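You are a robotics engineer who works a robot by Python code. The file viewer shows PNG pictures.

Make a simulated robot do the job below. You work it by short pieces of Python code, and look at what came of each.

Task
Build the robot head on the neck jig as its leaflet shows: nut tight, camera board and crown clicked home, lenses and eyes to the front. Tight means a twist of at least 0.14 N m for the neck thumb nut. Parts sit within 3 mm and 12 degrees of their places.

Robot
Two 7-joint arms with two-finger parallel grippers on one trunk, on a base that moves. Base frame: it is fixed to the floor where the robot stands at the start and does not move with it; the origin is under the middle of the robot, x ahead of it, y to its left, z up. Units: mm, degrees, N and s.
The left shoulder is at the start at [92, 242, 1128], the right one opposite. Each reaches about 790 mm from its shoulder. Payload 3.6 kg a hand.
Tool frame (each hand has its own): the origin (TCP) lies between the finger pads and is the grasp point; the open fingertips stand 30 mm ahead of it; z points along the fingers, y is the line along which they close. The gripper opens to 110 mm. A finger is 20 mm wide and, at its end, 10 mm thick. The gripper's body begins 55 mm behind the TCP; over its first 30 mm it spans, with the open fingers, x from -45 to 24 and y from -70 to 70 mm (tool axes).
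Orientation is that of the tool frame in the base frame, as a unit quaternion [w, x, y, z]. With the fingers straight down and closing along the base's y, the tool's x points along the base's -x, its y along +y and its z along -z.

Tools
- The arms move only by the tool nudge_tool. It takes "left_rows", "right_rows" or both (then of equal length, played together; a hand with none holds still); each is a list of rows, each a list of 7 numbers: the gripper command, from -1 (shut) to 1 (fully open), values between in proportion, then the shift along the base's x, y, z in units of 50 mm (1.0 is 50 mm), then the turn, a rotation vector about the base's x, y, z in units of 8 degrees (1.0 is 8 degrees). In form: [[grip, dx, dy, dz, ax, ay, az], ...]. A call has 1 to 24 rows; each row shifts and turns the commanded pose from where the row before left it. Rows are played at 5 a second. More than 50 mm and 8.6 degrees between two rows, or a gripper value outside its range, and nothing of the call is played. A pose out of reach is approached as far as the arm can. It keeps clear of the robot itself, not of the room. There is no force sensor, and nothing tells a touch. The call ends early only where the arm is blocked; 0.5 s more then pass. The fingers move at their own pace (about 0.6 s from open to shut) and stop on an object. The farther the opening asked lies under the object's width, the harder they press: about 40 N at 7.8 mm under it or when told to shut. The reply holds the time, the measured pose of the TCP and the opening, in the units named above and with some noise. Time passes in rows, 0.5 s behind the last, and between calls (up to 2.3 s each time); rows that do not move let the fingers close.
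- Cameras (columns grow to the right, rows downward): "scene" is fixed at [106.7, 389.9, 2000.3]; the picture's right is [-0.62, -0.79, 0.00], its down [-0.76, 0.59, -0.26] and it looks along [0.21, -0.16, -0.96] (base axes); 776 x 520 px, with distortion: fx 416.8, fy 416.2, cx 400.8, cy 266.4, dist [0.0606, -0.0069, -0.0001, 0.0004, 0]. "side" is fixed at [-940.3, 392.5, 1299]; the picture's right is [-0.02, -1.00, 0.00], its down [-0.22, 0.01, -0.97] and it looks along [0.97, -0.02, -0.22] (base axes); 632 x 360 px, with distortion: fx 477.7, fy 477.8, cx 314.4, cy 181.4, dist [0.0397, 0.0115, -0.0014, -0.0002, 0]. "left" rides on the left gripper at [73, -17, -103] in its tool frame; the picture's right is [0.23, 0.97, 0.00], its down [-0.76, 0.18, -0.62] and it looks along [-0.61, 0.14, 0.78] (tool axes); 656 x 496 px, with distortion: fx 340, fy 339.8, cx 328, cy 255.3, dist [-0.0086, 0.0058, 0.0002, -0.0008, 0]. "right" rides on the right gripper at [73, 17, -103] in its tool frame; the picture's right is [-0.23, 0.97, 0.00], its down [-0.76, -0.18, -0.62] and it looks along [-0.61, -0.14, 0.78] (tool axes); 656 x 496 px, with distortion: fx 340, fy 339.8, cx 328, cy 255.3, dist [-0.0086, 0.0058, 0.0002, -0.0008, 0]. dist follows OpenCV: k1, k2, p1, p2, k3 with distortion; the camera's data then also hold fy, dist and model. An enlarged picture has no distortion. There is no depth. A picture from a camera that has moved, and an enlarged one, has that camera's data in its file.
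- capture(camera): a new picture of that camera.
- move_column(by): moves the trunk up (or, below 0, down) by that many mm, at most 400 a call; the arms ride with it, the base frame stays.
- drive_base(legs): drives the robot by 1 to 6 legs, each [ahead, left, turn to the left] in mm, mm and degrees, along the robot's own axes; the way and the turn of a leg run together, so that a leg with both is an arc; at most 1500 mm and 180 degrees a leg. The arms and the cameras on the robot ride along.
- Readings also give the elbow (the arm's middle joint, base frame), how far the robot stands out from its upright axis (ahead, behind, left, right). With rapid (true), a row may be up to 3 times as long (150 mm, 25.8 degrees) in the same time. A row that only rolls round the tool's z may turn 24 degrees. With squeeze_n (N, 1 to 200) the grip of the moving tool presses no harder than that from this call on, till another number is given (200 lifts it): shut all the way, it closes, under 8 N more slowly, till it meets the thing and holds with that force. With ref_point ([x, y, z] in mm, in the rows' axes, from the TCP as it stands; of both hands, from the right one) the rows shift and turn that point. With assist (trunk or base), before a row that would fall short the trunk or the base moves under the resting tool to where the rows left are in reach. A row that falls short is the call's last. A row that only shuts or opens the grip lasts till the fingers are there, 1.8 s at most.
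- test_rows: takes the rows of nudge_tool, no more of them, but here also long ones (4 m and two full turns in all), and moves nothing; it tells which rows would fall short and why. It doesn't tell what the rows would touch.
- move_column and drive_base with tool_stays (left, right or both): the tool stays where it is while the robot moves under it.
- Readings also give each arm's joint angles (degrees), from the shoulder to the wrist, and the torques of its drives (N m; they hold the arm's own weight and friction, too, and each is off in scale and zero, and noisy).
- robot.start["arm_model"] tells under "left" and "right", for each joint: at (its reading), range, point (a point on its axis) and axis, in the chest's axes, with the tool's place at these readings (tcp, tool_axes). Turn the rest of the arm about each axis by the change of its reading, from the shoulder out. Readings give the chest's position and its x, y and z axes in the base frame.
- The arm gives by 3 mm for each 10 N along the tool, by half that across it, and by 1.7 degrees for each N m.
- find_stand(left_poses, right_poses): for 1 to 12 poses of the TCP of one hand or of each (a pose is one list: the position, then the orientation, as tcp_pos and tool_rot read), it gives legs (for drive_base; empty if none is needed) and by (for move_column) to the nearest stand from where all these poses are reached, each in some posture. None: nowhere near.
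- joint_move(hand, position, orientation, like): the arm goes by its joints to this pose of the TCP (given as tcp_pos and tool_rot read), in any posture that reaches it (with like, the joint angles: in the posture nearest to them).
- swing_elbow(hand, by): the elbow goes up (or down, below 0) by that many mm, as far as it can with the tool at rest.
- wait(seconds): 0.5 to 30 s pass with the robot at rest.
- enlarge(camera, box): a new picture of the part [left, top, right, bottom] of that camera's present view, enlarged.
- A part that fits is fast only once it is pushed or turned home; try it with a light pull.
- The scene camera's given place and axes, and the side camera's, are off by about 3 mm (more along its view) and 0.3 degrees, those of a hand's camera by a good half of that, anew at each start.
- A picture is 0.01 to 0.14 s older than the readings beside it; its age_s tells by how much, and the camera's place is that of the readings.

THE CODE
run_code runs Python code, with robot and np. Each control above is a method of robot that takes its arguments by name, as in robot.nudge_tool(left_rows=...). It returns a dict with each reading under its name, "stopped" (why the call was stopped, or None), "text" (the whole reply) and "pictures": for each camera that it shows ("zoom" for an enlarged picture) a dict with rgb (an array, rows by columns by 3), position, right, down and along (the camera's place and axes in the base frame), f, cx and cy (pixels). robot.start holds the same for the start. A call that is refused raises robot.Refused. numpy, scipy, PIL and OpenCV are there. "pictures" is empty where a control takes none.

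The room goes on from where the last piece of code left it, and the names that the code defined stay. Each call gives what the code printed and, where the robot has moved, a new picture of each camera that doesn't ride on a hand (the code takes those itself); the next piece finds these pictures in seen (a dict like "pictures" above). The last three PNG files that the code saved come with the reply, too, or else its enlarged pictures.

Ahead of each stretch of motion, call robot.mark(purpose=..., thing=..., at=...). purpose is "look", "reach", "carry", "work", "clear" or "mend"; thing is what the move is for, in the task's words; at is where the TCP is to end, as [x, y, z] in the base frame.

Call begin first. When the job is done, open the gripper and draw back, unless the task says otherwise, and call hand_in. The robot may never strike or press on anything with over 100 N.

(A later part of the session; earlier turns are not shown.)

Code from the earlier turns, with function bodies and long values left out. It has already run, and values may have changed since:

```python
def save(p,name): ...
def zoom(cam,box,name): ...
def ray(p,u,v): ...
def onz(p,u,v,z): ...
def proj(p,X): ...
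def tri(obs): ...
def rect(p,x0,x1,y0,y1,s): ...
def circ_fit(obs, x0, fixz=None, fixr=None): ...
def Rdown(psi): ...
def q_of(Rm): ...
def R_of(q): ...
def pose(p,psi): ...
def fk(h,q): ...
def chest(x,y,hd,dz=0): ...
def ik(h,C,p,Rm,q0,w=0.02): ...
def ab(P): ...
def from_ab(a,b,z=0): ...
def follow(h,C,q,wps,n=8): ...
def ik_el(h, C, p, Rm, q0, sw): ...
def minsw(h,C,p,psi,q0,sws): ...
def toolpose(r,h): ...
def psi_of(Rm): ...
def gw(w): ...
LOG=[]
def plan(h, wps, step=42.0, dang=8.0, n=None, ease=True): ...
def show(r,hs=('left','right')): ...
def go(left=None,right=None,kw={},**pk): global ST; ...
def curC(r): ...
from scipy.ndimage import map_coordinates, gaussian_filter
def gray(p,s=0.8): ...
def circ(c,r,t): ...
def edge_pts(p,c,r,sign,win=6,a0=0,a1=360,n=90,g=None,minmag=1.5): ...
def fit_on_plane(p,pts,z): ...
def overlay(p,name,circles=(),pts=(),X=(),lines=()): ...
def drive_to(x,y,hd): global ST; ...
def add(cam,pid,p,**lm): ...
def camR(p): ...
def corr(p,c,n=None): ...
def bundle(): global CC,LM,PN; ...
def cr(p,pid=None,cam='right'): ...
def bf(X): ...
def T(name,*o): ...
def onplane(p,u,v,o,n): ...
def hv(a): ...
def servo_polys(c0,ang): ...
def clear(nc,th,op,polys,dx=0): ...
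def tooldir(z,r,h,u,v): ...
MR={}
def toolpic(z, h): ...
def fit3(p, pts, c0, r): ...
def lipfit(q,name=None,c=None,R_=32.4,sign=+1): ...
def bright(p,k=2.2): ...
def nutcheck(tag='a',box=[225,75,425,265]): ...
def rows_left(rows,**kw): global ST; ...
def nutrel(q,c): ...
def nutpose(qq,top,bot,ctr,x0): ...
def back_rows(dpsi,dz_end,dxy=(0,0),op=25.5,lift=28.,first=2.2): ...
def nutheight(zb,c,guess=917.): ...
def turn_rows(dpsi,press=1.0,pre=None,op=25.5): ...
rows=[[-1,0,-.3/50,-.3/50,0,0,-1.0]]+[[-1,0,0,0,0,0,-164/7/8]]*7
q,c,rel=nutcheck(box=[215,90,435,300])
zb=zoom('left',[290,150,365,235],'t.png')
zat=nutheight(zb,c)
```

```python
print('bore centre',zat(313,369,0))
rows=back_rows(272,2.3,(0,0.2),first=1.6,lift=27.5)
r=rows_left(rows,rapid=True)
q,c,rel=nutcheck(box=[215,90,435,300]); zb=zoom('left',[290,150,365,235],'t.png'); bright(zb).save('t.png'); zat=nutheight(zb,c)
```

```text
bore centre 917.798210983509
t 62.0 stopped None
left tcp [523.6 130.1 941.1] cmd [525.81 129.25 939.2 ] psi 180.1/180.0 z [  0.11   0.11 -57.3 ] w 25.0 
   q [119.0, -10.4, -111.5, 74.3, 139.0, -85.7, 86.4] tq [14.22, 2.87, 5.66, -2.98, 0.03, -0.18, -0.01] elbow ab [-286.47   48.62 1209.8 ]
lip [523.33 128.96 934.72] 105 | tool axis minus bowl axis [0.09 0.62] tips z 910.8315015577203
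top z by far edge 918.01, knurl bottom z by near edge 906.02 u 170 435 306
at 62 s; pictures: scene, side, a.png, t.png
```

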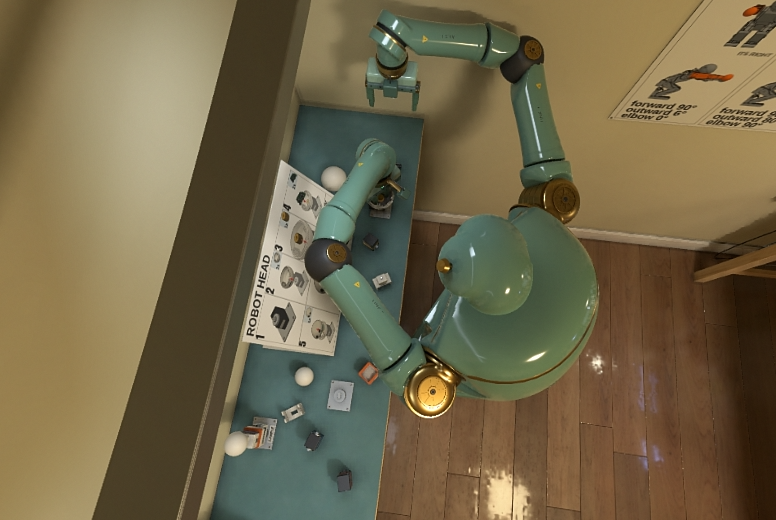

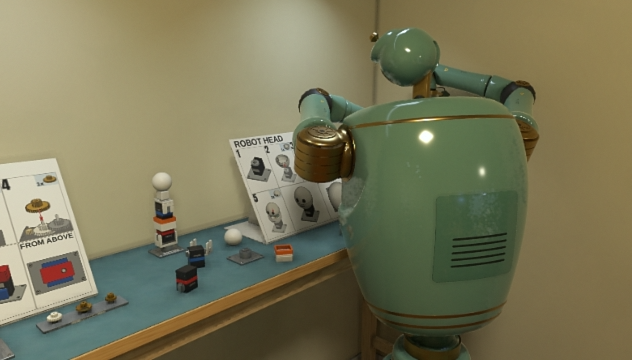

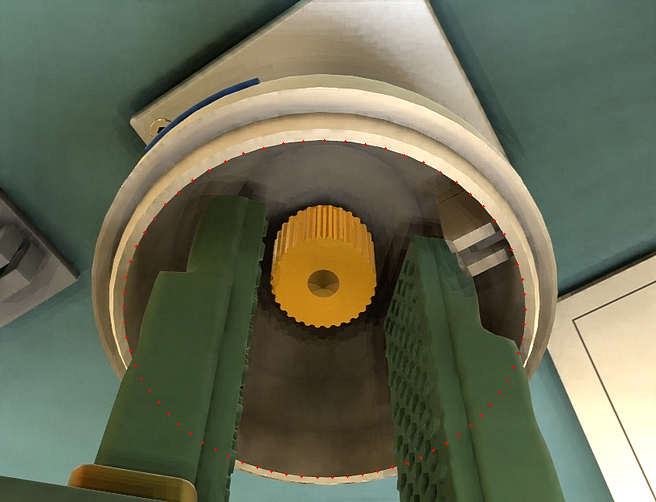

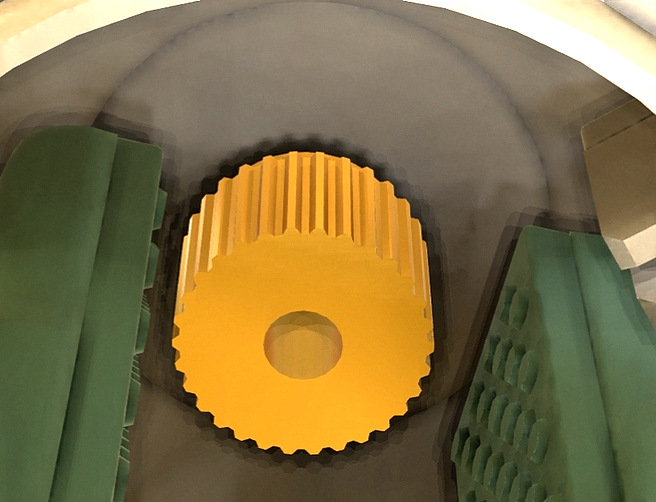

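```python
print('bore centre',zat(303,345,0))
rows=turn_rows(275,1.6,pre=(0,-.3,-1.3))
r=rows_left(rows,squeeze_n=17)
q,c,rel=nutcheck(box=[215,90,435,300]); zb=zoom('left',[290,150,365,235],'t.png'); bright(zb).save('t.png'); zat=nutheight(zb,c)
```

```text
bore centre 918.0357977433223
t 65.7 stopped None
left tcp [523.1 127.9 939. ] cmd [525.81 128.95 936.3 ] psi 265.2/265.0 z [  0.4  -0.1 -57.3] w 17.5 
   q [82.7, -11.3, -65.6, 74.4, 118.2, -142.2, -158.9] tq [11.67, -2.84, 4.14, 1.4, 0.4, -0.37, -0.04] elbow ab [-281.72   43.75 1041.6 ]
lip [523.72 128.9  935.01] 94 | tool axis minus bowl axis [-0.28 -0.34] tips z 908.5057012124661
top z by far edge 917.00, knurl bottom z by near edge 903.17 u 195 448 312
at 66 s; pictures: scene, side, a.png, t.png
```

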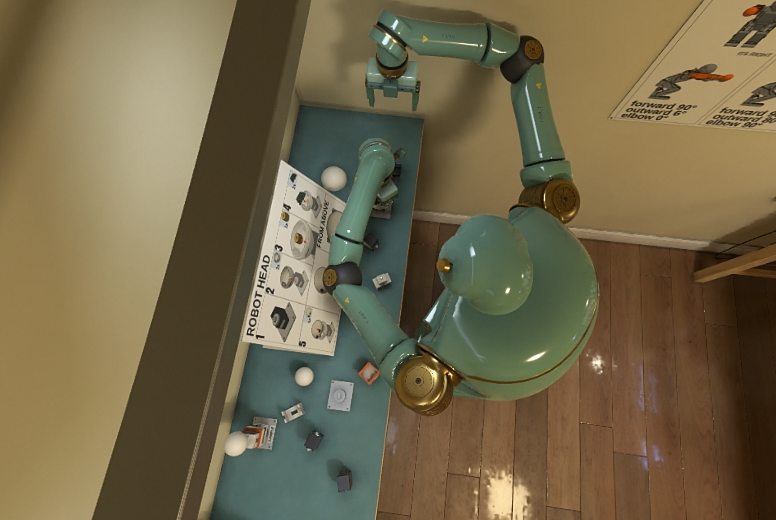

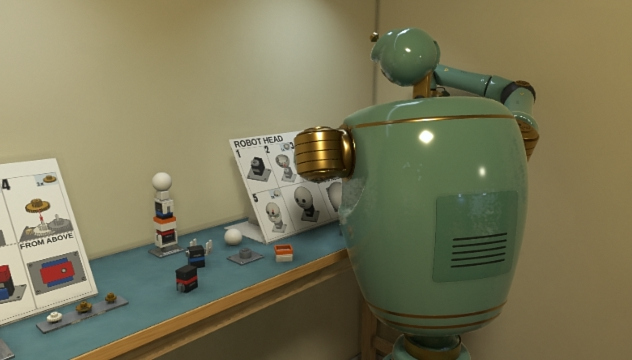

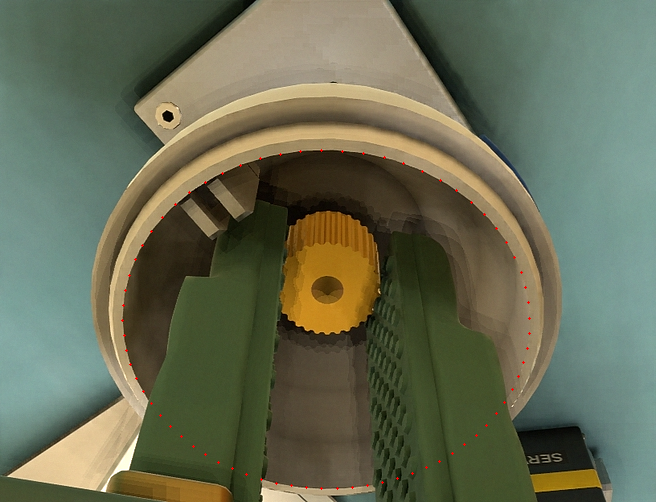

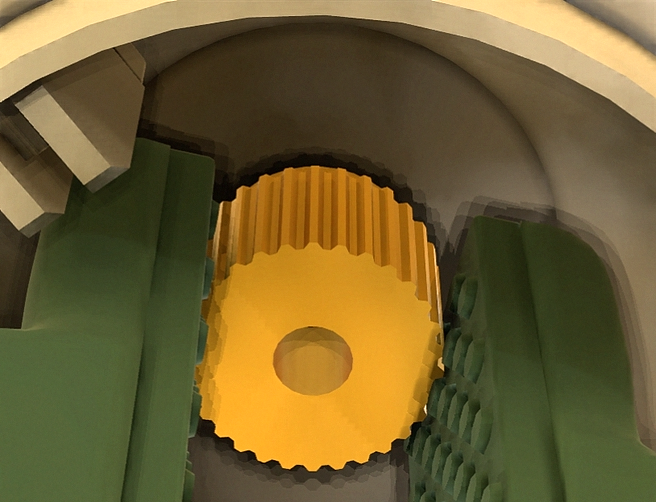

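```python
print('bore centre',zat(313,360.5,0))
rows=back_rows(275,2.6,(0,0),first=2.3,lift=26.5)
r=rows_left(rows,rapid=True)
q,c,rel=nutcheck(tag='b',box=[215,90,435,300]); zb=zoom('left',[290,150,365,235],'t.png'); bright(zb).save('b.png'); zat=nutheight(zb,c)
if abs(rel[0])<1.6 and abs(rel[1])<1.6 and r['stopped'] is None:
    rows=turn_rows(275,1.2)
    r=rows_left(rows,squeeze_n=17)
    q,c,rel=nutcheck(box=[215,90,435,300]); zb=zoom('left',[290,150,365,235],'t.png'); bright(zb).save('t.png'); zat=nutheight(zb,c)
```

```text
bore centre 916.8290359508104
t 69.2 stopped None
left tcp [523.  128.9 940. ] cmd [525.81 128.95 938.9 ] psi 180.1/180.0 z [  0.11   0.   -57.3 ] w 25.5 
   q [120.8, -10.3, -111.6, 75.2, 140.1, -85.5, 86.7] tq [13.59, 3.18, 5.43, -2.91, -0.04, -0.07, -0.04] elbow ab [-285.33   49.45 1206.  ]
lip [522.45 128.65 934.63] 105 | tool axis minus bowl axis [0.76 0.58] tips z 910.1803920286851
top z by far edge 918.52, knurl bottom z by near edge 905.63 u 173 442 308
t 72.8 stopped None
left tcp [524.7 128.6 939.8] cmd [525.81 128.95 937.7 ] psi 265.1/265.0 z [  0.25   0.07 -57.3 ] w 17.6 
   q [83.5, -11.6, -64.9, 74.9, 120.2, -144.5, -156.8] tq [12.09, -3.52, 4.69, 1.45, 0.15, -0.12, -0.04] elbow ab [-278.14   41.65 1038.1 ]
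lip [524.28 128.22 935.21] 99 | tool axis minus bowl axis [0.01 0.55] tips z 909.2718079955839
top z by far edge 916.48, knurl bottom z by near edge 902.36 u 194 448 318
at 73 s; pictures: scene, side, b.png, a.png, t.png
```

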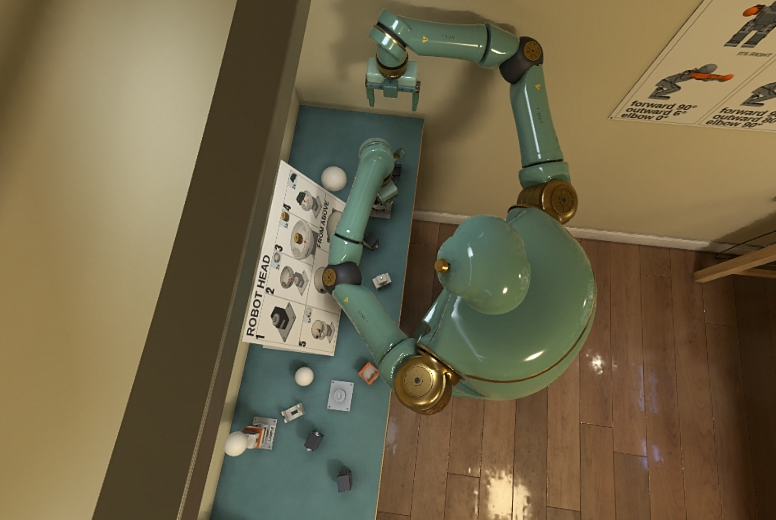

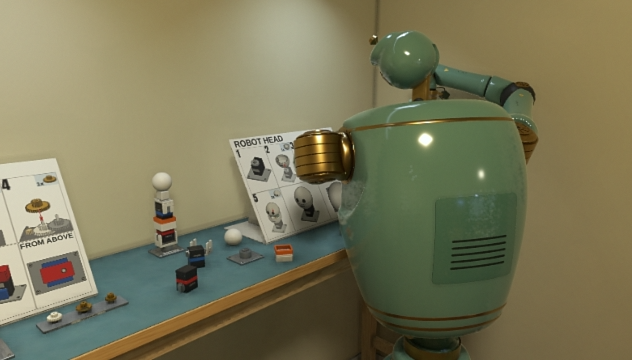

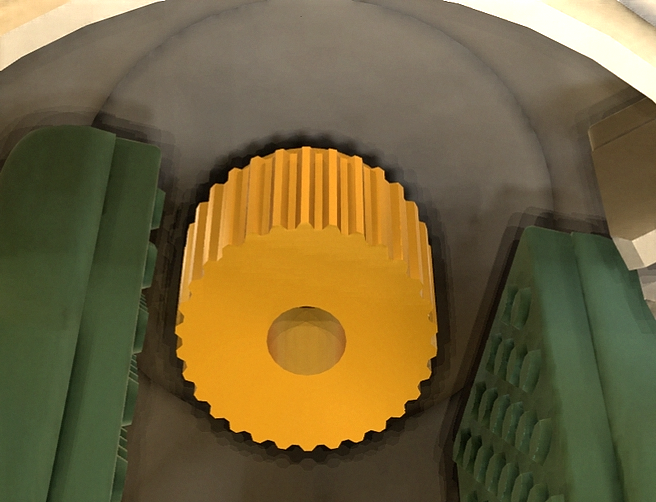

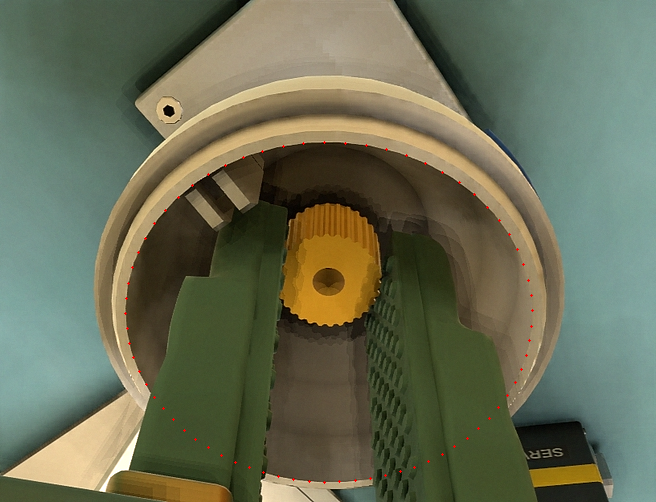

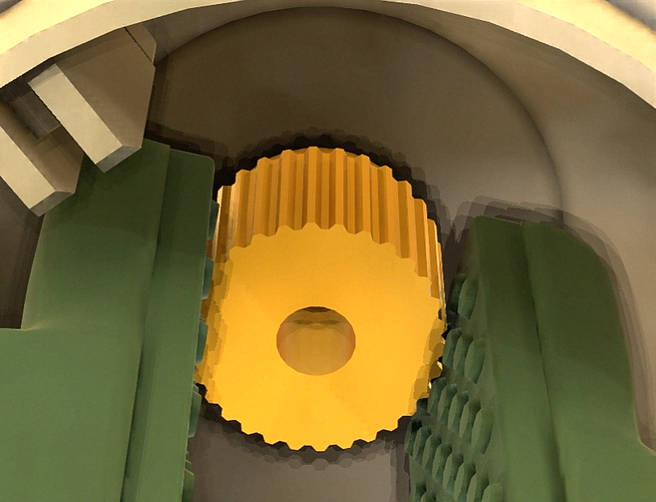

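```python
print('bore centre',zat(316,341,0))
rows=back_rows(275,-0.2,(-.5,-.2),first=1.6,lift=26.5,op=25)
r=rows_left(rows,rapid=True)
q,c,rel=nutcheck(tag='b',box=[215,90,435,300]); zb=zoom('left',[290,150,365,235],'t.png'); bright(zb).save('b.png'); zat=nutheight(zb,c); zb_open=zb; zat_open=zat
if abs(rel[0])<1.6 and abs(rel[1])<1.6 and r['stopped'] is None:
    rows=turn_rows(172,0.8)
    r=rows_left(rows,squeeze_n=17)
    q,c,rel=nutcheck(box=[215,90,435,300]); zb=zoom('left',[290,150,365,235],'t.png'); bright(zb).save('t.png'); zat=nutheight(zb,c)
```

```text
bore centre 916.4117619093323
t 76.5 stopped None
left tcp [522.7 127.8 939.4] cmd [525.31 128.75 937.5 ] psi 180.2/180.0 z [  0.11   0.   -57.3 ] w 24.4 
   q [122.8, -10.5, -112.3, 75.6, 141.6, -84.8, 86.2] tq [13.43, 2.73, 5.38, -3.49, 0.04, -0.19, -0.03] elbow ab [-280.95   48.69 1210.2 ]
lip [523.7  129.52 935.57] 105 | tool axis minus bowl axis [-0.85 -0.37] tips z 909.7391795891066
top z by far edge 917.22, knurl bottom z by near edge 905.20 u 182 446 317
t 79.1 stopped None
left tcp [524.4 128.6 938.7] cmd [525.31 128.75 936.7 ] psi 8.5/8.0 z [  0.33   0.14 -57.3 ] w 17.8 
   q [98.2, -7.7, -81.3, 75.5, 124.5, -121.0, -63.9] tq [12.57, -2.72, 6.08, 0.99, 0.78, 0.3, -0.05] elbow ab [-283.05   72.62 1095.4 ]
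lip [524.35 129.52 934.38] 108 | tool axis minus bowl axis [ 0.44 -0.42] tips z 908.6946082480293
top z by far edge 916.18, knurl bottom z by near edge 902.37 u 190 453 307
at 79 s; pictures: scene, side, b.png, a.png, t.png
```

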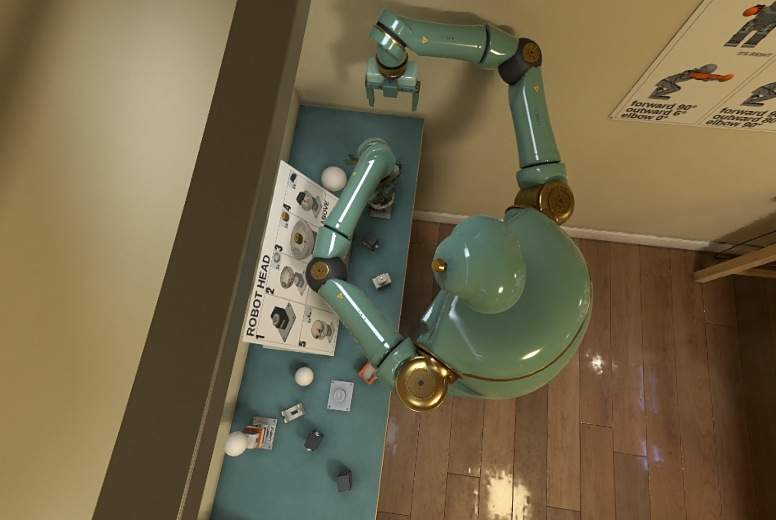

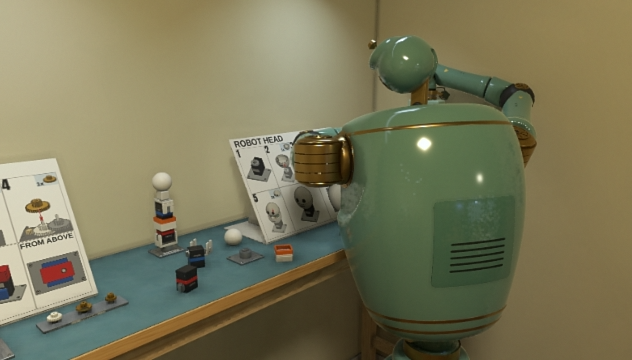

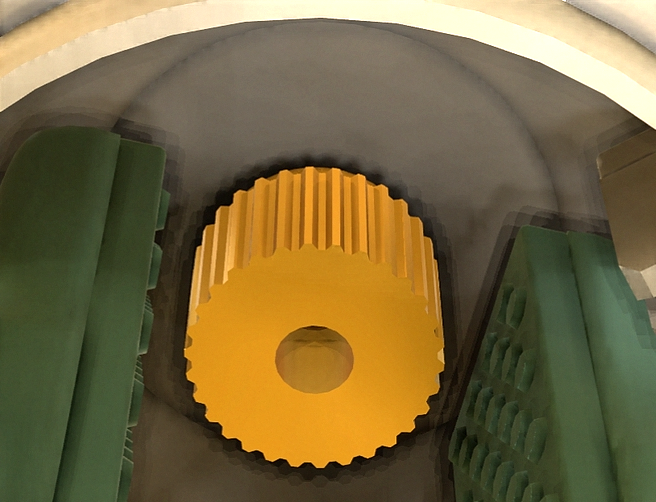

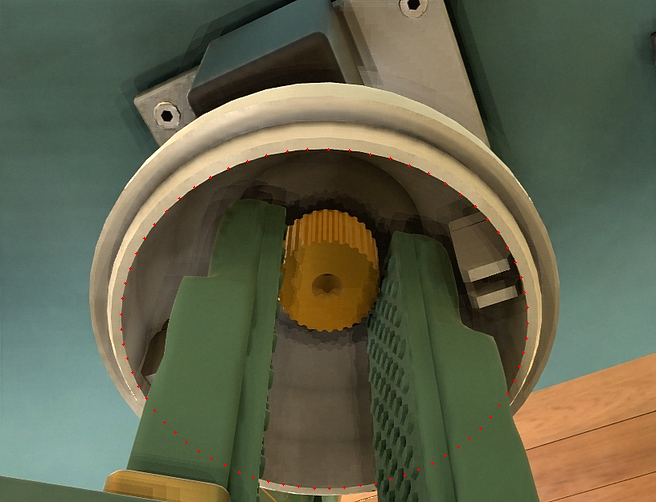

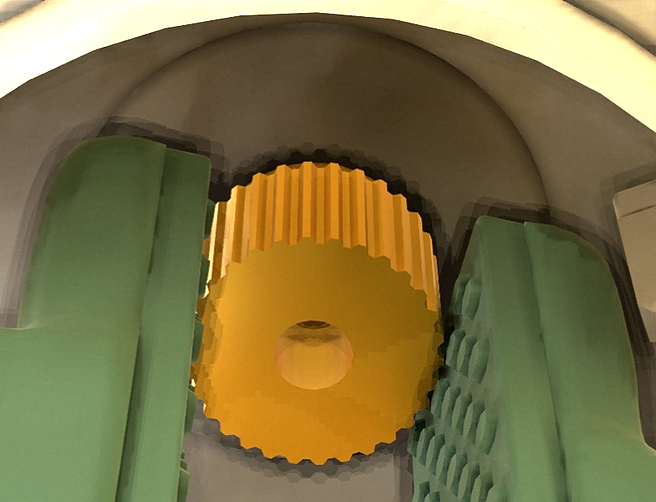

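```python
print([ (l['t'],l['chest position'],l['chest axes'][0][2],l['trunk travel left (down, up)']) for l in LOG[-10:]])
rows=[[-1,0,0,0,0,0,-103/5/8]]*5
r=rows_left(rows)
q,c,rel=nutcheck(box=[215,90,435,300]); zb=zoom('left',[290,150,365,235],'t.png'); bright(zb).save('t.png'); zat=nutheight(zb,c)
zoom('side',[280,170,420,310],'b.png')
```

```text
[(49.6, [112.4, 122.2, 1131.4], -0.2014, [-245.0, 518.0]), (53.3, [113.5, 120.2, 1129.9], -0.2042, [-245.0, 518.0]), (55.6, [113.7, 120.1, 1129.5], -0.2046, [-245.0, 518.0]), (57.6, [113.1, 119.9, 1129.5], -0.2041, [-245.0, 518.0]), (62.0, [111.7, 121.7, 1131.2], -0.2021, [-245.0, 518.0]), (65.7, [112.0, 121.3, 1131.3], -0.2023, [-245.0, 518.0]), (69.2, [115.8, 123.3, 1124.8], -0.2102, [-245.0, 518.0]), (72.8, [114.3, 122.0, 1125.9], -0.2086, [-239.0, 525.0]), (76.5, [116.1, 121.5, 1118.3], -0.2161, [-239.0, 525.0]), (79.1, [119.4, 122.1, 1115.6], -0.2189, [-231.0, 532.0])]
t 80.5 stopped None
left tcp [523.5 129.2 937.5] cmd [525.31 128.75 936.7 ] psi 265.2/265.0 z [  0.17   0.16 -57.3 ] w 17.9 
   q [86.4, -10.9, -66.9, 75.5, 122.2, -142.4, -156.4] tq [11.36, -3.61, 4.54, 1.51, 0.74, 0.12, -0.05] elbow ab [-278.03   50.7  1040.1 ]
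lip [524.38 128.82 935.01] 96 | tool axis minus bowl axis [0.   0.24] tips z 908.5011103797686
top z by far edge 915.73, knurl bottom z by near edge 901.73 u 190 448 316
at 81 s; pictures: scene, side, a.png, t.png, b.png
```

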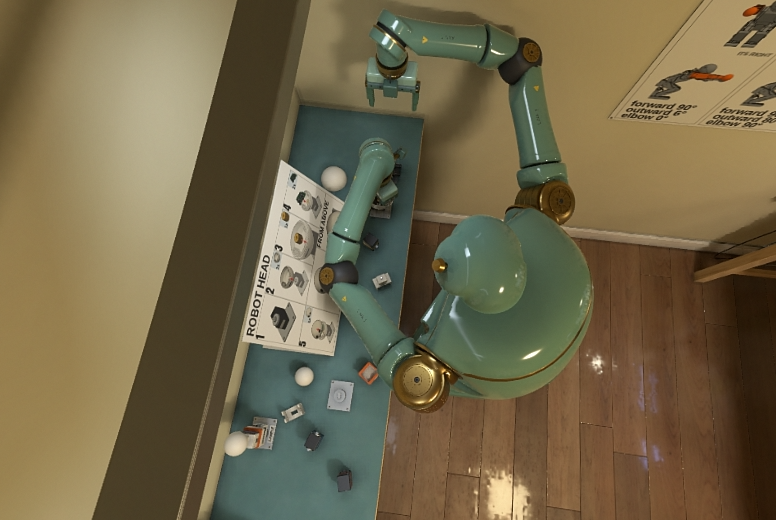

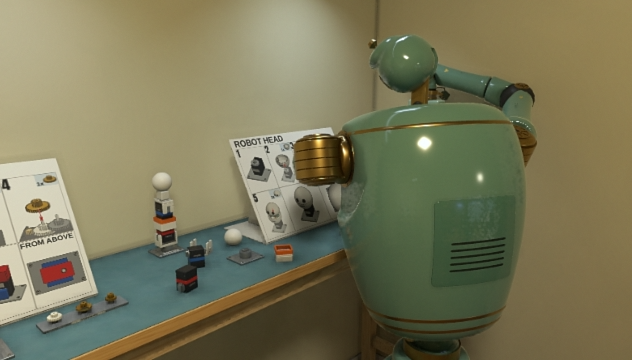

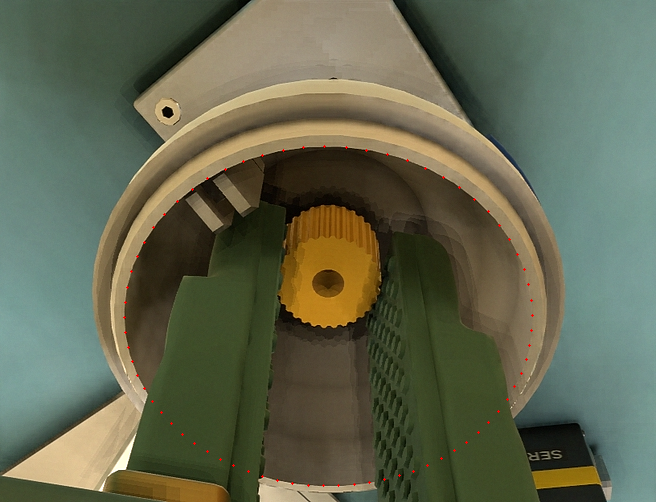

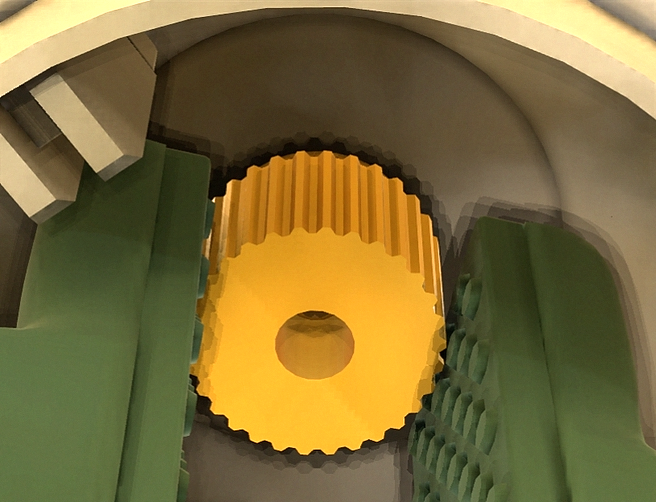

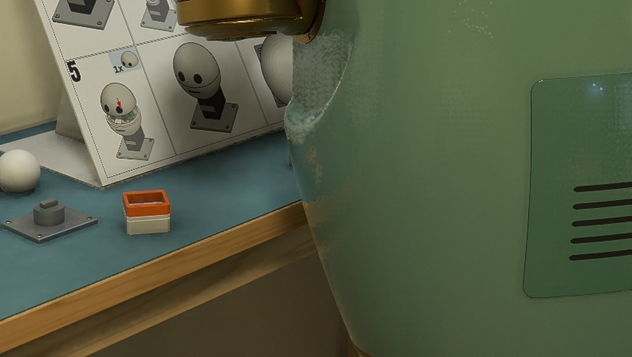

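```python
print('bore centre',zat(315,345,0))
rows=back_rows(275,-0.2,(0.2,0),first=2.0,lift=26.,op=24.5)
r=rows_left(rows,rapid=True); print(r['chest position'])
q,c,rel=nutcheck(tag='b',box=[215,90,435,300]); zb=zoom('left',[290,150,365,235],'t.png'); bright(zb).save('b.png'); zat=nutheight(zb,c); zb_open=zb; zat_open=zat
if abs(rel[0])<1.6 and abs(rel[1])<1.6 and r['stopped'] is None:
    rows=turn_rows(125,0.5)
    r=rows_left(rows,squeeze_n=17)
    q,c,rel=nutcheck(tag='t',box=[215,90,435,300]); zb=zoom('left',[290,150,365,235],'t.png'); bright(zb).save('t.png'); zat=nutheight(zb,c)
pr=robot.capture(camera='right')['pictures']['right'];save(pr,'a.png')
```

```text
bore centre 915.746523640807
t 84.3 stopped None
left tcp [522.  128.5 936.8] cmd [525.51 128.75 936.5 ] psi 180.1/180.0 z [ -0.23   0.11 -57.3 ] w 24.5 
   q [124.2, -10.9, -112.5, 75.8, 142.9, -85.0, 86.1] tq [13.49, 3.88, 5.71, -3.25, -0.01, -0.2, -0.03] elbow ab [-280.67   48.4  1208.1 ]
[121.0, 123.0, 1111.0]
lip [523.55 128.69 935.71] 104 | tool axis minus bowl axis [-0.54 -0.86] tips z 907.3556797427309
top z by far edge 916.57, knurl bottom z by near edge 904.81 u 187 455 323
t 86.6 stopped None
left tcp [524.1 128.1 938. ] cmd [525.51 128.75 936.  ] psi 55.0/55.0 z [  0.05  -0.1  -57.3 ] w 17.7 
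   q [105.2, -7.1, -89.0, 75.9, 128.1, -111.0, -22.1] tq [12.98, 0.81, 5.67, -0.93, 0.11, -0.34, 0.08] elbow ab [-283.72   76.02 1122.2 ]
lip [524.87 129.6  935.48] 111 | tool axis minus bowl axis [-0.6  -1.66] tips z 907.4911842177862
top z by far edge 916.18, knurl bottom z by near edge 904.46 u 195 462 312
at 87 s; pictures: scene, side, b.png, t.png, a.png
```

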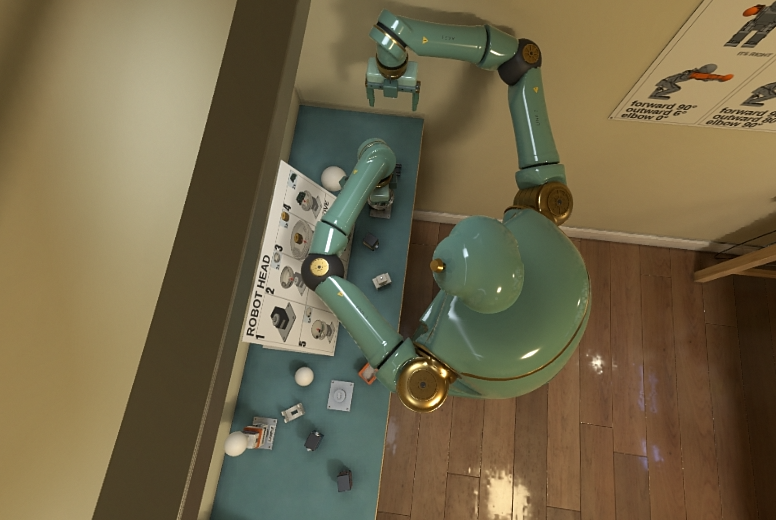

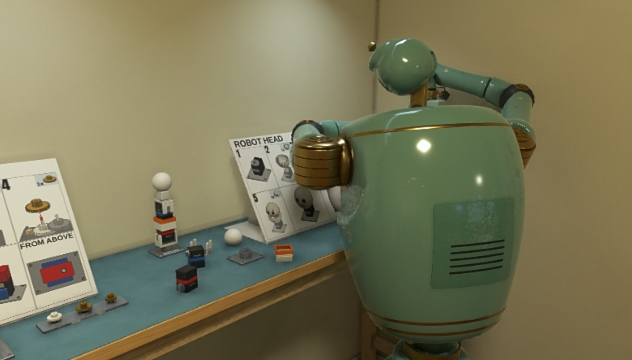

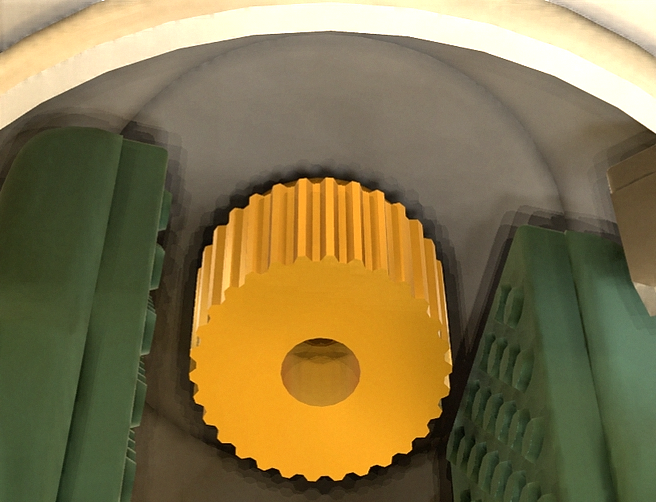

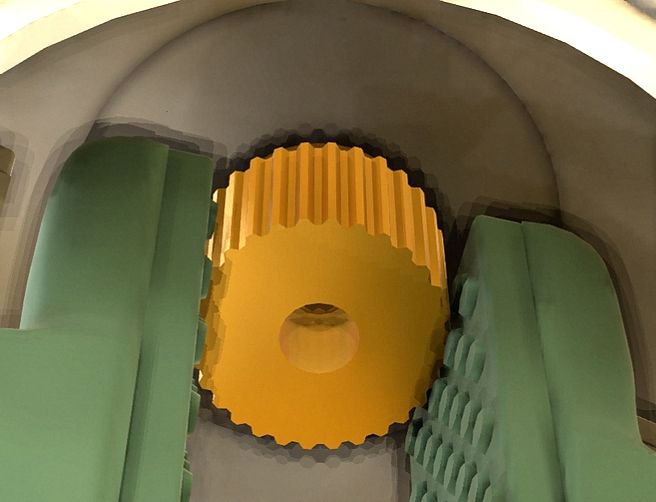

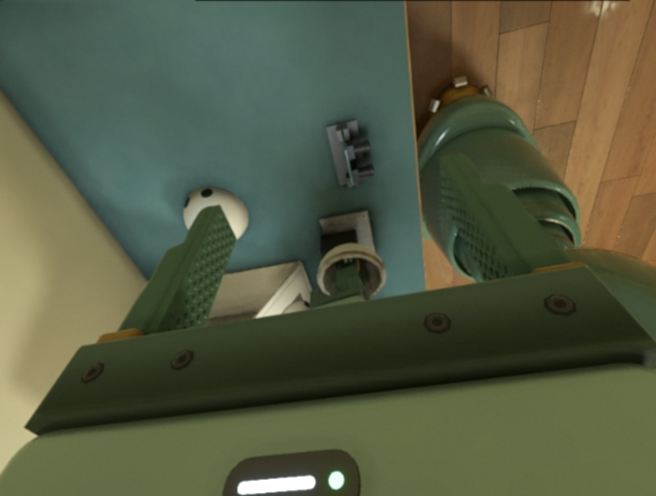

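```python
def teeth(zb,c,zt=915.8):
    # phase of the knurl on the top rim, relative to the camera, and the tooth count
    qb=cr(zb,None,'left'); off=c-np.array([0,0,934.1]); rgb=zb['rgb'].astype(float)
    m=gaussian_filter(((rgb[...,0]-rgb[...,2])/(rgb.sum(2)+1)),1.0)
    Rt=camR(qb)@MR['left'].T; ps=psi_of(Rt)
    t=np.radians(np.arange(-55,55,.25)+ps+180+13); rr=np.arange(7.5,11.5,.03); prof=[]
    for a in t:
        uv=proj(qb,np.stack([off[0]+rr*np.cos(a),off[1]+rr*np.sin(a),np.full_like(rr,zt+off[2])],1))
        v=map_coordinates(m,[uv[:,1],uv[:,0]],order=1); k=np.nonzero(v<0.5*(v[:10].mean()+v[-10:].mean()))[0]; prof.append(rr[k[0]] if len(k) else 11.5)
    prof=np.array(prof); prof-=np.polyval(np.polyfit(t-t.mean(),prof,3),t-t.mean())
    amp={n:np.mean(prof*np.exp(1j*n*t)) for n in range(26,37)}; n=max(amp,key=lambda k:abs(amp[k]))
    per=360/30; ph=np.degrees(np.angle(amp[30]))/30
    print('teeth',n,'amp %.2f'%abs(amp[n]),'psi %.1f world phase %.1f tool phase %.1f (period 12)'%(ps%360,ph%per,(ph-ps)%per))
teeth(zb,c)
r=rows_left([[-1,0,.4/50,0,0,0,-1.0],[-1,0,0,0,0,0,-23/8],[-1,0,0,0,0,0,-23/8]])
q,c,rel=nutcheck(tag='t',box=[215,90,435,300]); zb=zoom('left',[290,150,365,235],'t.png'); bright(zb).save('t.png'); zat=nutheight(zb,c); teeth(zb,c)
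```

```text
teeth 31 amp 0.12 psi 55.1 world phase 4.9 tool phase 9.8 (period 12)
t 87.7 stopped None
left tcp [523.1 129.4 937.1] cmd [525.51 129.15 936.  ] psi 1.1/1.0 z [ -0.23  -0.12 -57.3 ] w 17.7 
   q [97.9, -7.6, -80.0, 75.9, 125.3, -122.9, -69.8] tq [13.51, -0.14, 5.95, 0.06, 0.09, -0.48, -0.13] elbow ab [-282.6    74.87 1085.  ]
lip [524.37 129.24 935.61] 108 | tool axis minus bowl axis [-1.15 -0.36] tips z 907.5928862503023
top z by far edge 915.64, knurl bottom z by near edge 902.96 u 195 458 313
teeth 30 amp 0.12 psi 1.3 world phase 8.0 tool phase 6.7 (period 12)
at 88 s; pictures: scene, side, t.png
```

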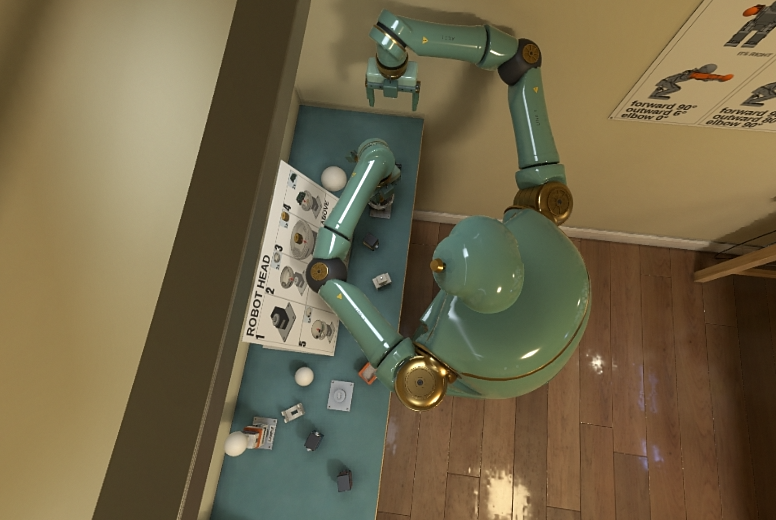

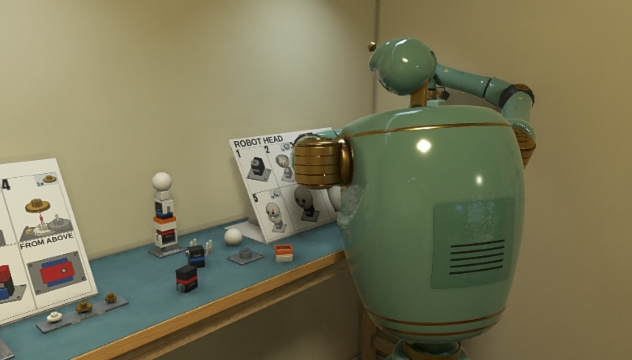

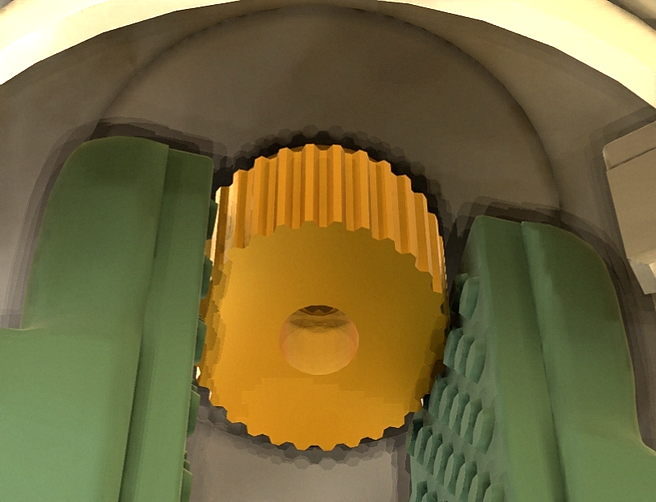

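```python
r=rows_left([[-1,0,0,0,0,0,0],[-1,0,0,0,0,0,-1.0],[-1,0,0,0,0,0,-1.0]],squeeze_n=27)
q,c,rel=nutcheck(tag='t',box=[215,90,435,300]); zb=zoom('left',[290,150,365,235],'t.png'); bright(zb).save('t.png'); zat=nutheight(zb,c); teeth(zb,c)
```

```text
t 88.6 stopped None
left tcp [523.1 129.6 937.1] cmd [525.51 129.15 936.  ] psi 345.7/345.0 z [ -0.26  -0.2  -57.3 ] w 17.6 
   q [95.9, -8.0, -77.5, 76.0, 124.8, -126.4, -83.6] tq [13.45, -0.86, 5.84, 0.43, -0.1, -0.58, -0.22] elbow ab [-284.78   69.95 1075.1 ]
lip [525.78 130.15 935.4 ] 109 | tool axis minus bowl axis [-1.11  0.06] tips z 907.6068826815892
top z by far edge 915.65, knurl bottom z by near edge 901.76 u 195 458 314
teeth 30 amp 0.12 psi 345.8 world phase 4.3 tool phase 6.6 (period 12)
at 89 s; pictures: scene, side, t.png
```

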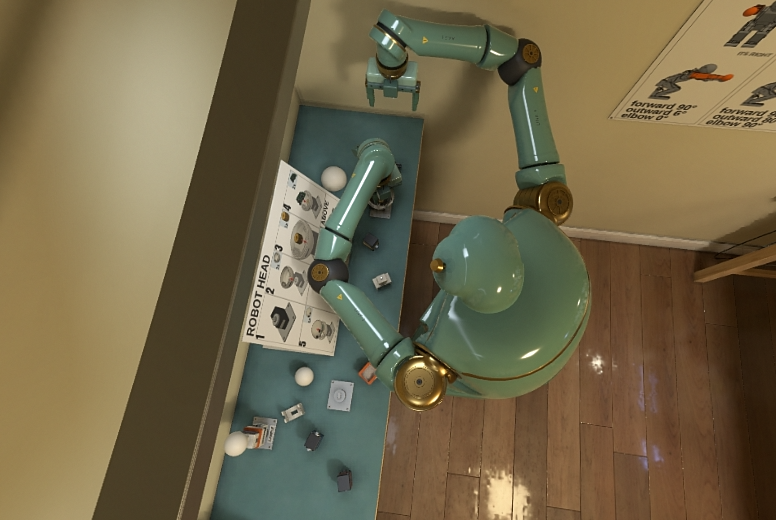

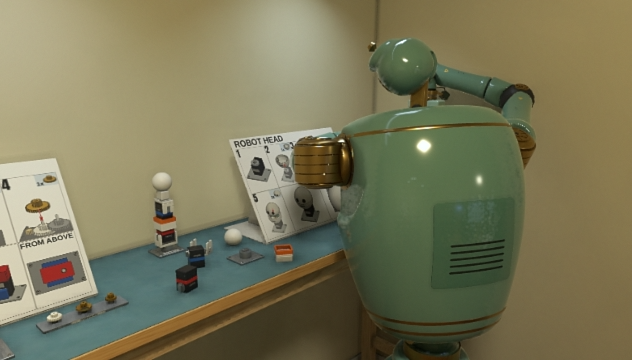

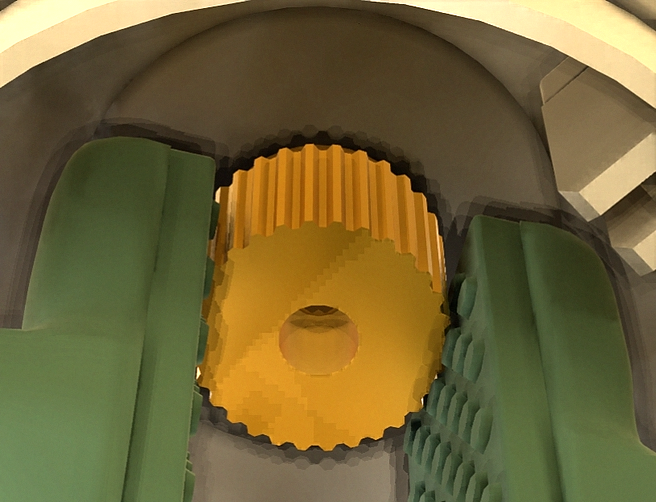

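```python
for i in range(2):
    r=robot.wait(seconds=0.5); print(r['left_joint torques'][6],psi_of(toolpose(r,'left')[1])%360)
ST=r
```

```text
-0.15 345.4087012505451
-0.09 345.2950633156184
at 90 s; pictures: scene, side
```

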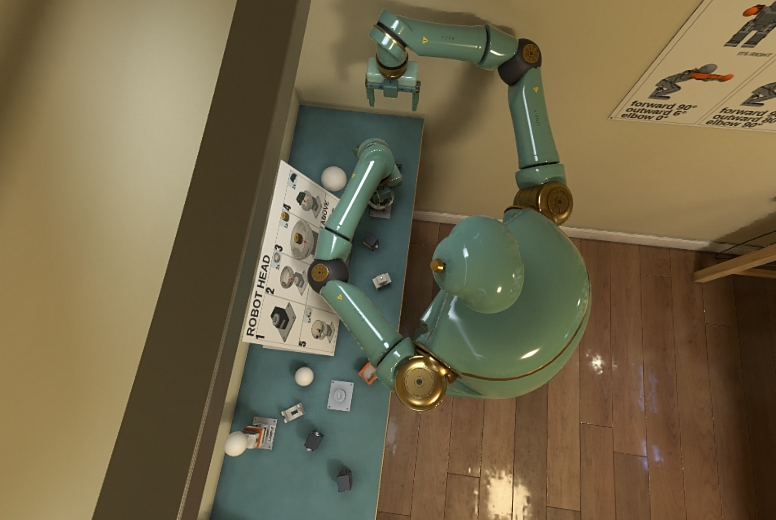

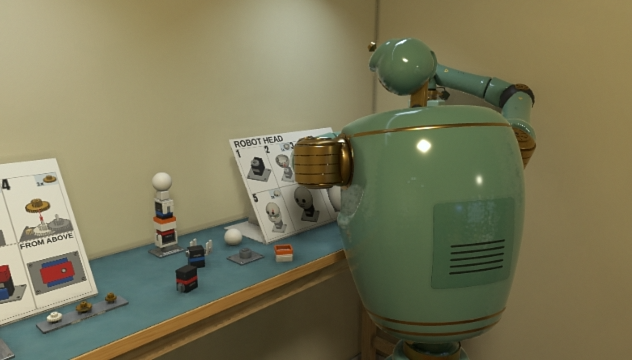

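```python
q,c,rel=nutcheck(tag='t',box=[215,90,435,300]); zb=zoom('left',[290,150,365,235],'t.png'); teeth(zb,c)
r=rows_left([[-1,0,0,0,0,0,-7/8],[-1,0,0,0,0,0,-7/8]])
q,c,rel=nutcheck(tag='t',box=[215,90,435,300]); zb=zoom('left',[290,150,365,235],'t.png'); bright(zb).save('t.png'); zat=nutheight(zb,c); teeth(zb,c)
```

```text
lip [524.45 129.58 934.78] 108 | tool axis minus bowl axis [-1.12  0.05] tips z 907.6243056459922
teeth 30 amp 0.12 psi 345.1 world phase 3.7 tool phase 6.6 (period 12)
t 90.3 stopped None
left tcp [523.  129.9 937.1] cmd [525.51 129.15 936.  ] psi 331.3/331.0 z [ -0.11   0.03 -57.3 ] w 17.9 
   q [94.1, -8.3, -75.3, 76.3, 124.3, -129.7, -96.1] tq [13.42, -0.53, 5.77, 0.26, -0.14, -0.56, -0.12] elbow ab [-282.47   68.44 1064.6 ]
lip [525.14 128.9  935.62] 108 | tool axis minus bowl axis [-1.83  0.73] tips z 907.3703647312036
top z by far edge 915.55, knurl bottom z by near edge 901.72 u 198 463 318
teeth 30 amp 0.12 psi 331.2 world phase 3.0 tool phase 7.8 (period 12)
at 90 s; pictures: scene, side, t.png
```

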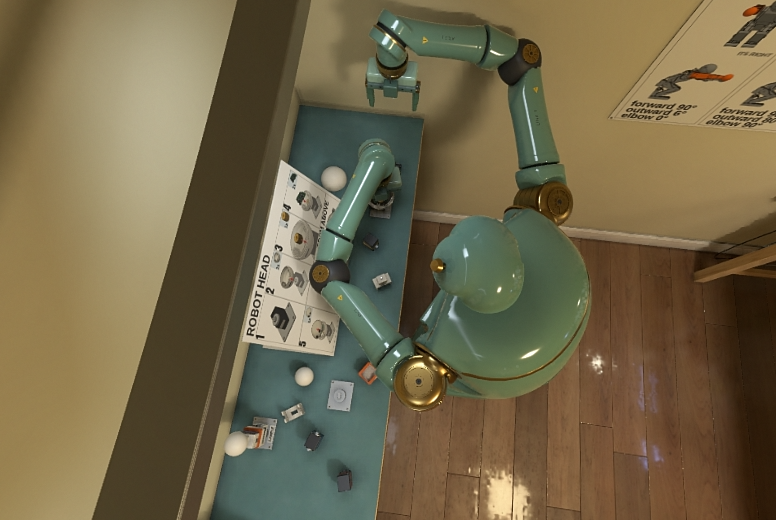

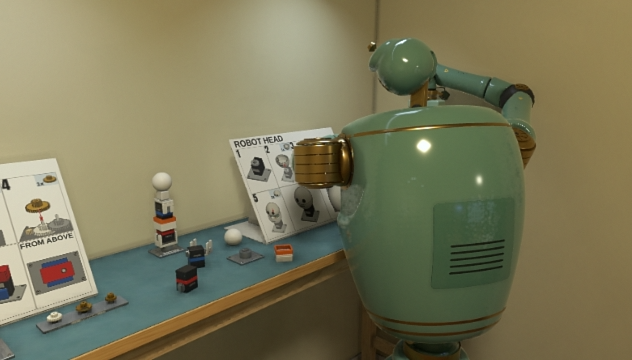

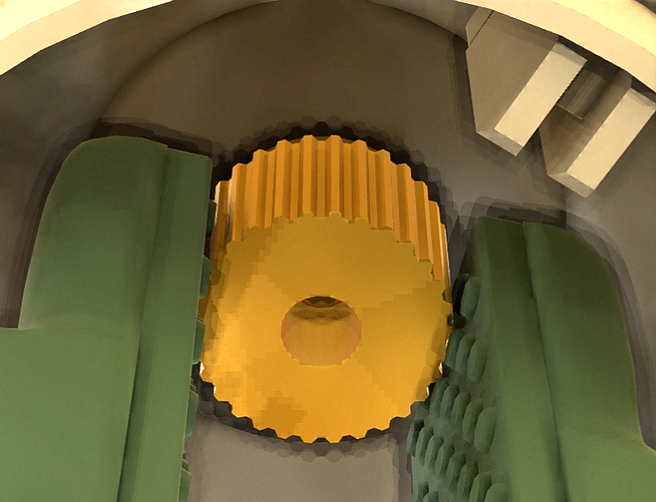

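```python
r=rows_left([[-1,0,0,0,0,0,-5/8]])
q,c,rel=nutcheck(tag='t',box=[215,90,435,300]); zb=zoom('left',[290,150,365,235],'t.png'); bright(zb).save('t.png'); zat=nutheight(zb,c); teeth(zb,c)
print(r['text'])
```

```text
t 90.8 stopped None
left tcp [524.  130.1 938.1] cmd [525.51 129.15 936.  ] psi 326.3/326.0 z [ -0.33   0.1  -57.3 ] w 17.8 
   q [93.4, -8.6, -74.5, 75.9, 124.2, -130.9, -100.7] tq [13.46, -1.65, 5.79, 0.29, -0.29, -0.46, -0.08] elbow ab [-282.64   66.46 1063.4 ]
lip [524.92 129.13 934.57] 108 | tool axis minus bowl axis [-1.2   0.65] tips z 907.3887366833497
top z by far edge 915.58, knurl bottom z by near edge 901.59 u 192 460 317
teeth 30 amp 0.12 psi 326.4 world phase 3.0 tool phase 0.7 (period 12)
t: 90.8
left_tcp_pos: [524.0, 130.1, 938.1]
left_tool_rot: [0.0, 0.957, -0.29, -0.003]
left_grip_width: 17.8
left_joint angles: [93.4, -8.6, -74.5, 75.9, 124.2, -130.9, -100.7]
left_joint torques: [13.46, -1.65, 5.79, 0.29, -0.29, -0.46, -0.08]
left_elbow: [379.0, 372.9, 1063.4]
right_tcp_pos: [639.0, -10.5, 1106.0]
right_tool_rot: [0.0, 0.924, -0.381, 0.001]
right_grip_width: 96.0
right_joint angles: [129.4, 44.2, -95.3, 85.0, -120.6, 132.3, 54.8]
right_joint torques: [15.07, -2.64, 5.84, -1.61, -0.23, 0.16, -0.01]
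right_elbow: [472.4, -230.8, 1212.5]
left joints allow a turn about the tool's z of: [90.0, -320.0]
trunk travel left (down, up): [-225.0, 538.0]
robot x, y, heading: [42.0, 103.6, 16.1]
stands out: [604.0, 323.0, 302.0, 507.0]
chest position: [120.6, 122.8, 1111.0]
chest axes: [[0.9359, 0.2724, -0.2234], [-0.2794, 0.9602, 0.0002], [0.2146, 0.0622, 0.9747]]
at 91 s; pictures: scene, side, t.png
```

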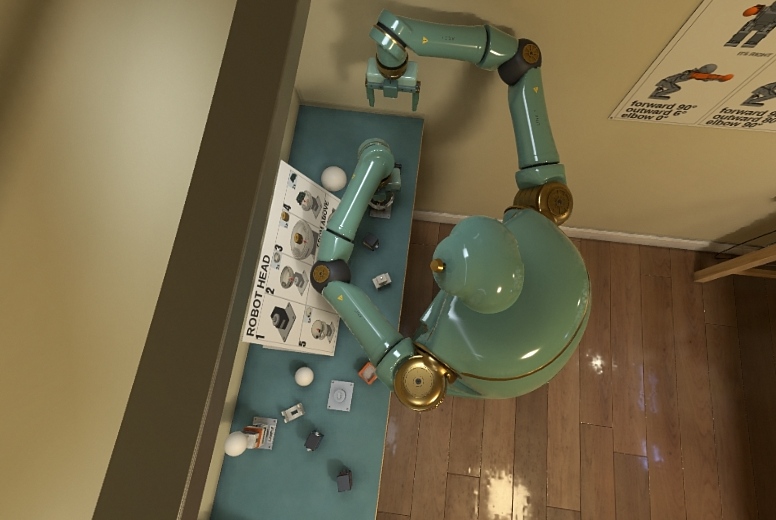

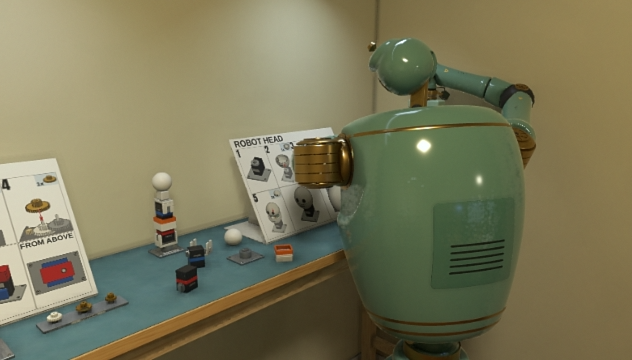

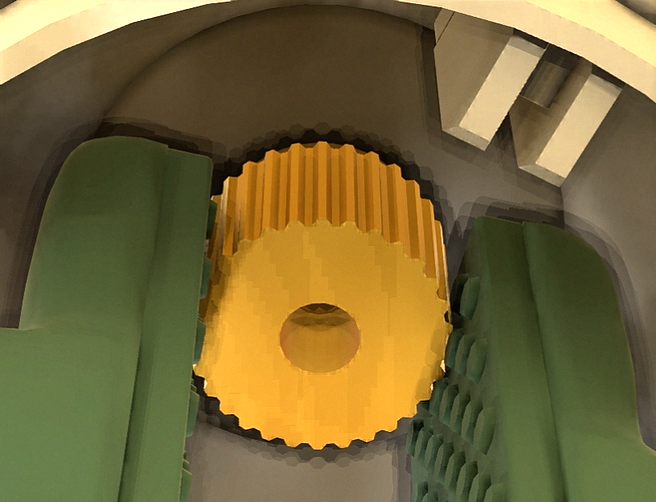

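```python
r=rows_left([[-1,0,0,0,0,0,0],[-1,0,0,0,0,0,0],[-1,0,0,0,0,0,-6/8]],squeeze_n=200)
q,c,rel=nutcheck(tag='t',box=[215,90,435,300]); zb=zoom('left',[290,150,365,235],'t.png'); bright(zb).save('t.png'); zat=nutheight(zb,c); teeth(zb,c)
```

```text
t 91.7 stopped None
left tcp [524.4 129.8 938.1] cmd [525.51 129.15 936.  ] psi 320.2/320.0 z [ -0.18   0.19 -57.3 ] w 17.3 
   q [92.8, -9.0, -73.6, 75.8, 124.1, -132.4, -106.0] tq [12.83, -2.2, 5.79, 1.44, 0.43, 0.0, 0.0] elbow ab [-281.25   64.18 1060.  ]
lip [525.86 127.75 935.03] 108 | tool axis minus bowl axis [-0.76  0.41] tips z 907.3851622826203
top z by far edge 915.54, knurl bottom z by near edge 901.44 u 197 455 314
teeth 30 amp 0.12 psi 320.2 world phase 3.0 tool phase 6.7 (period 12)
at 92 s; pictures: scene, side, t.png
```

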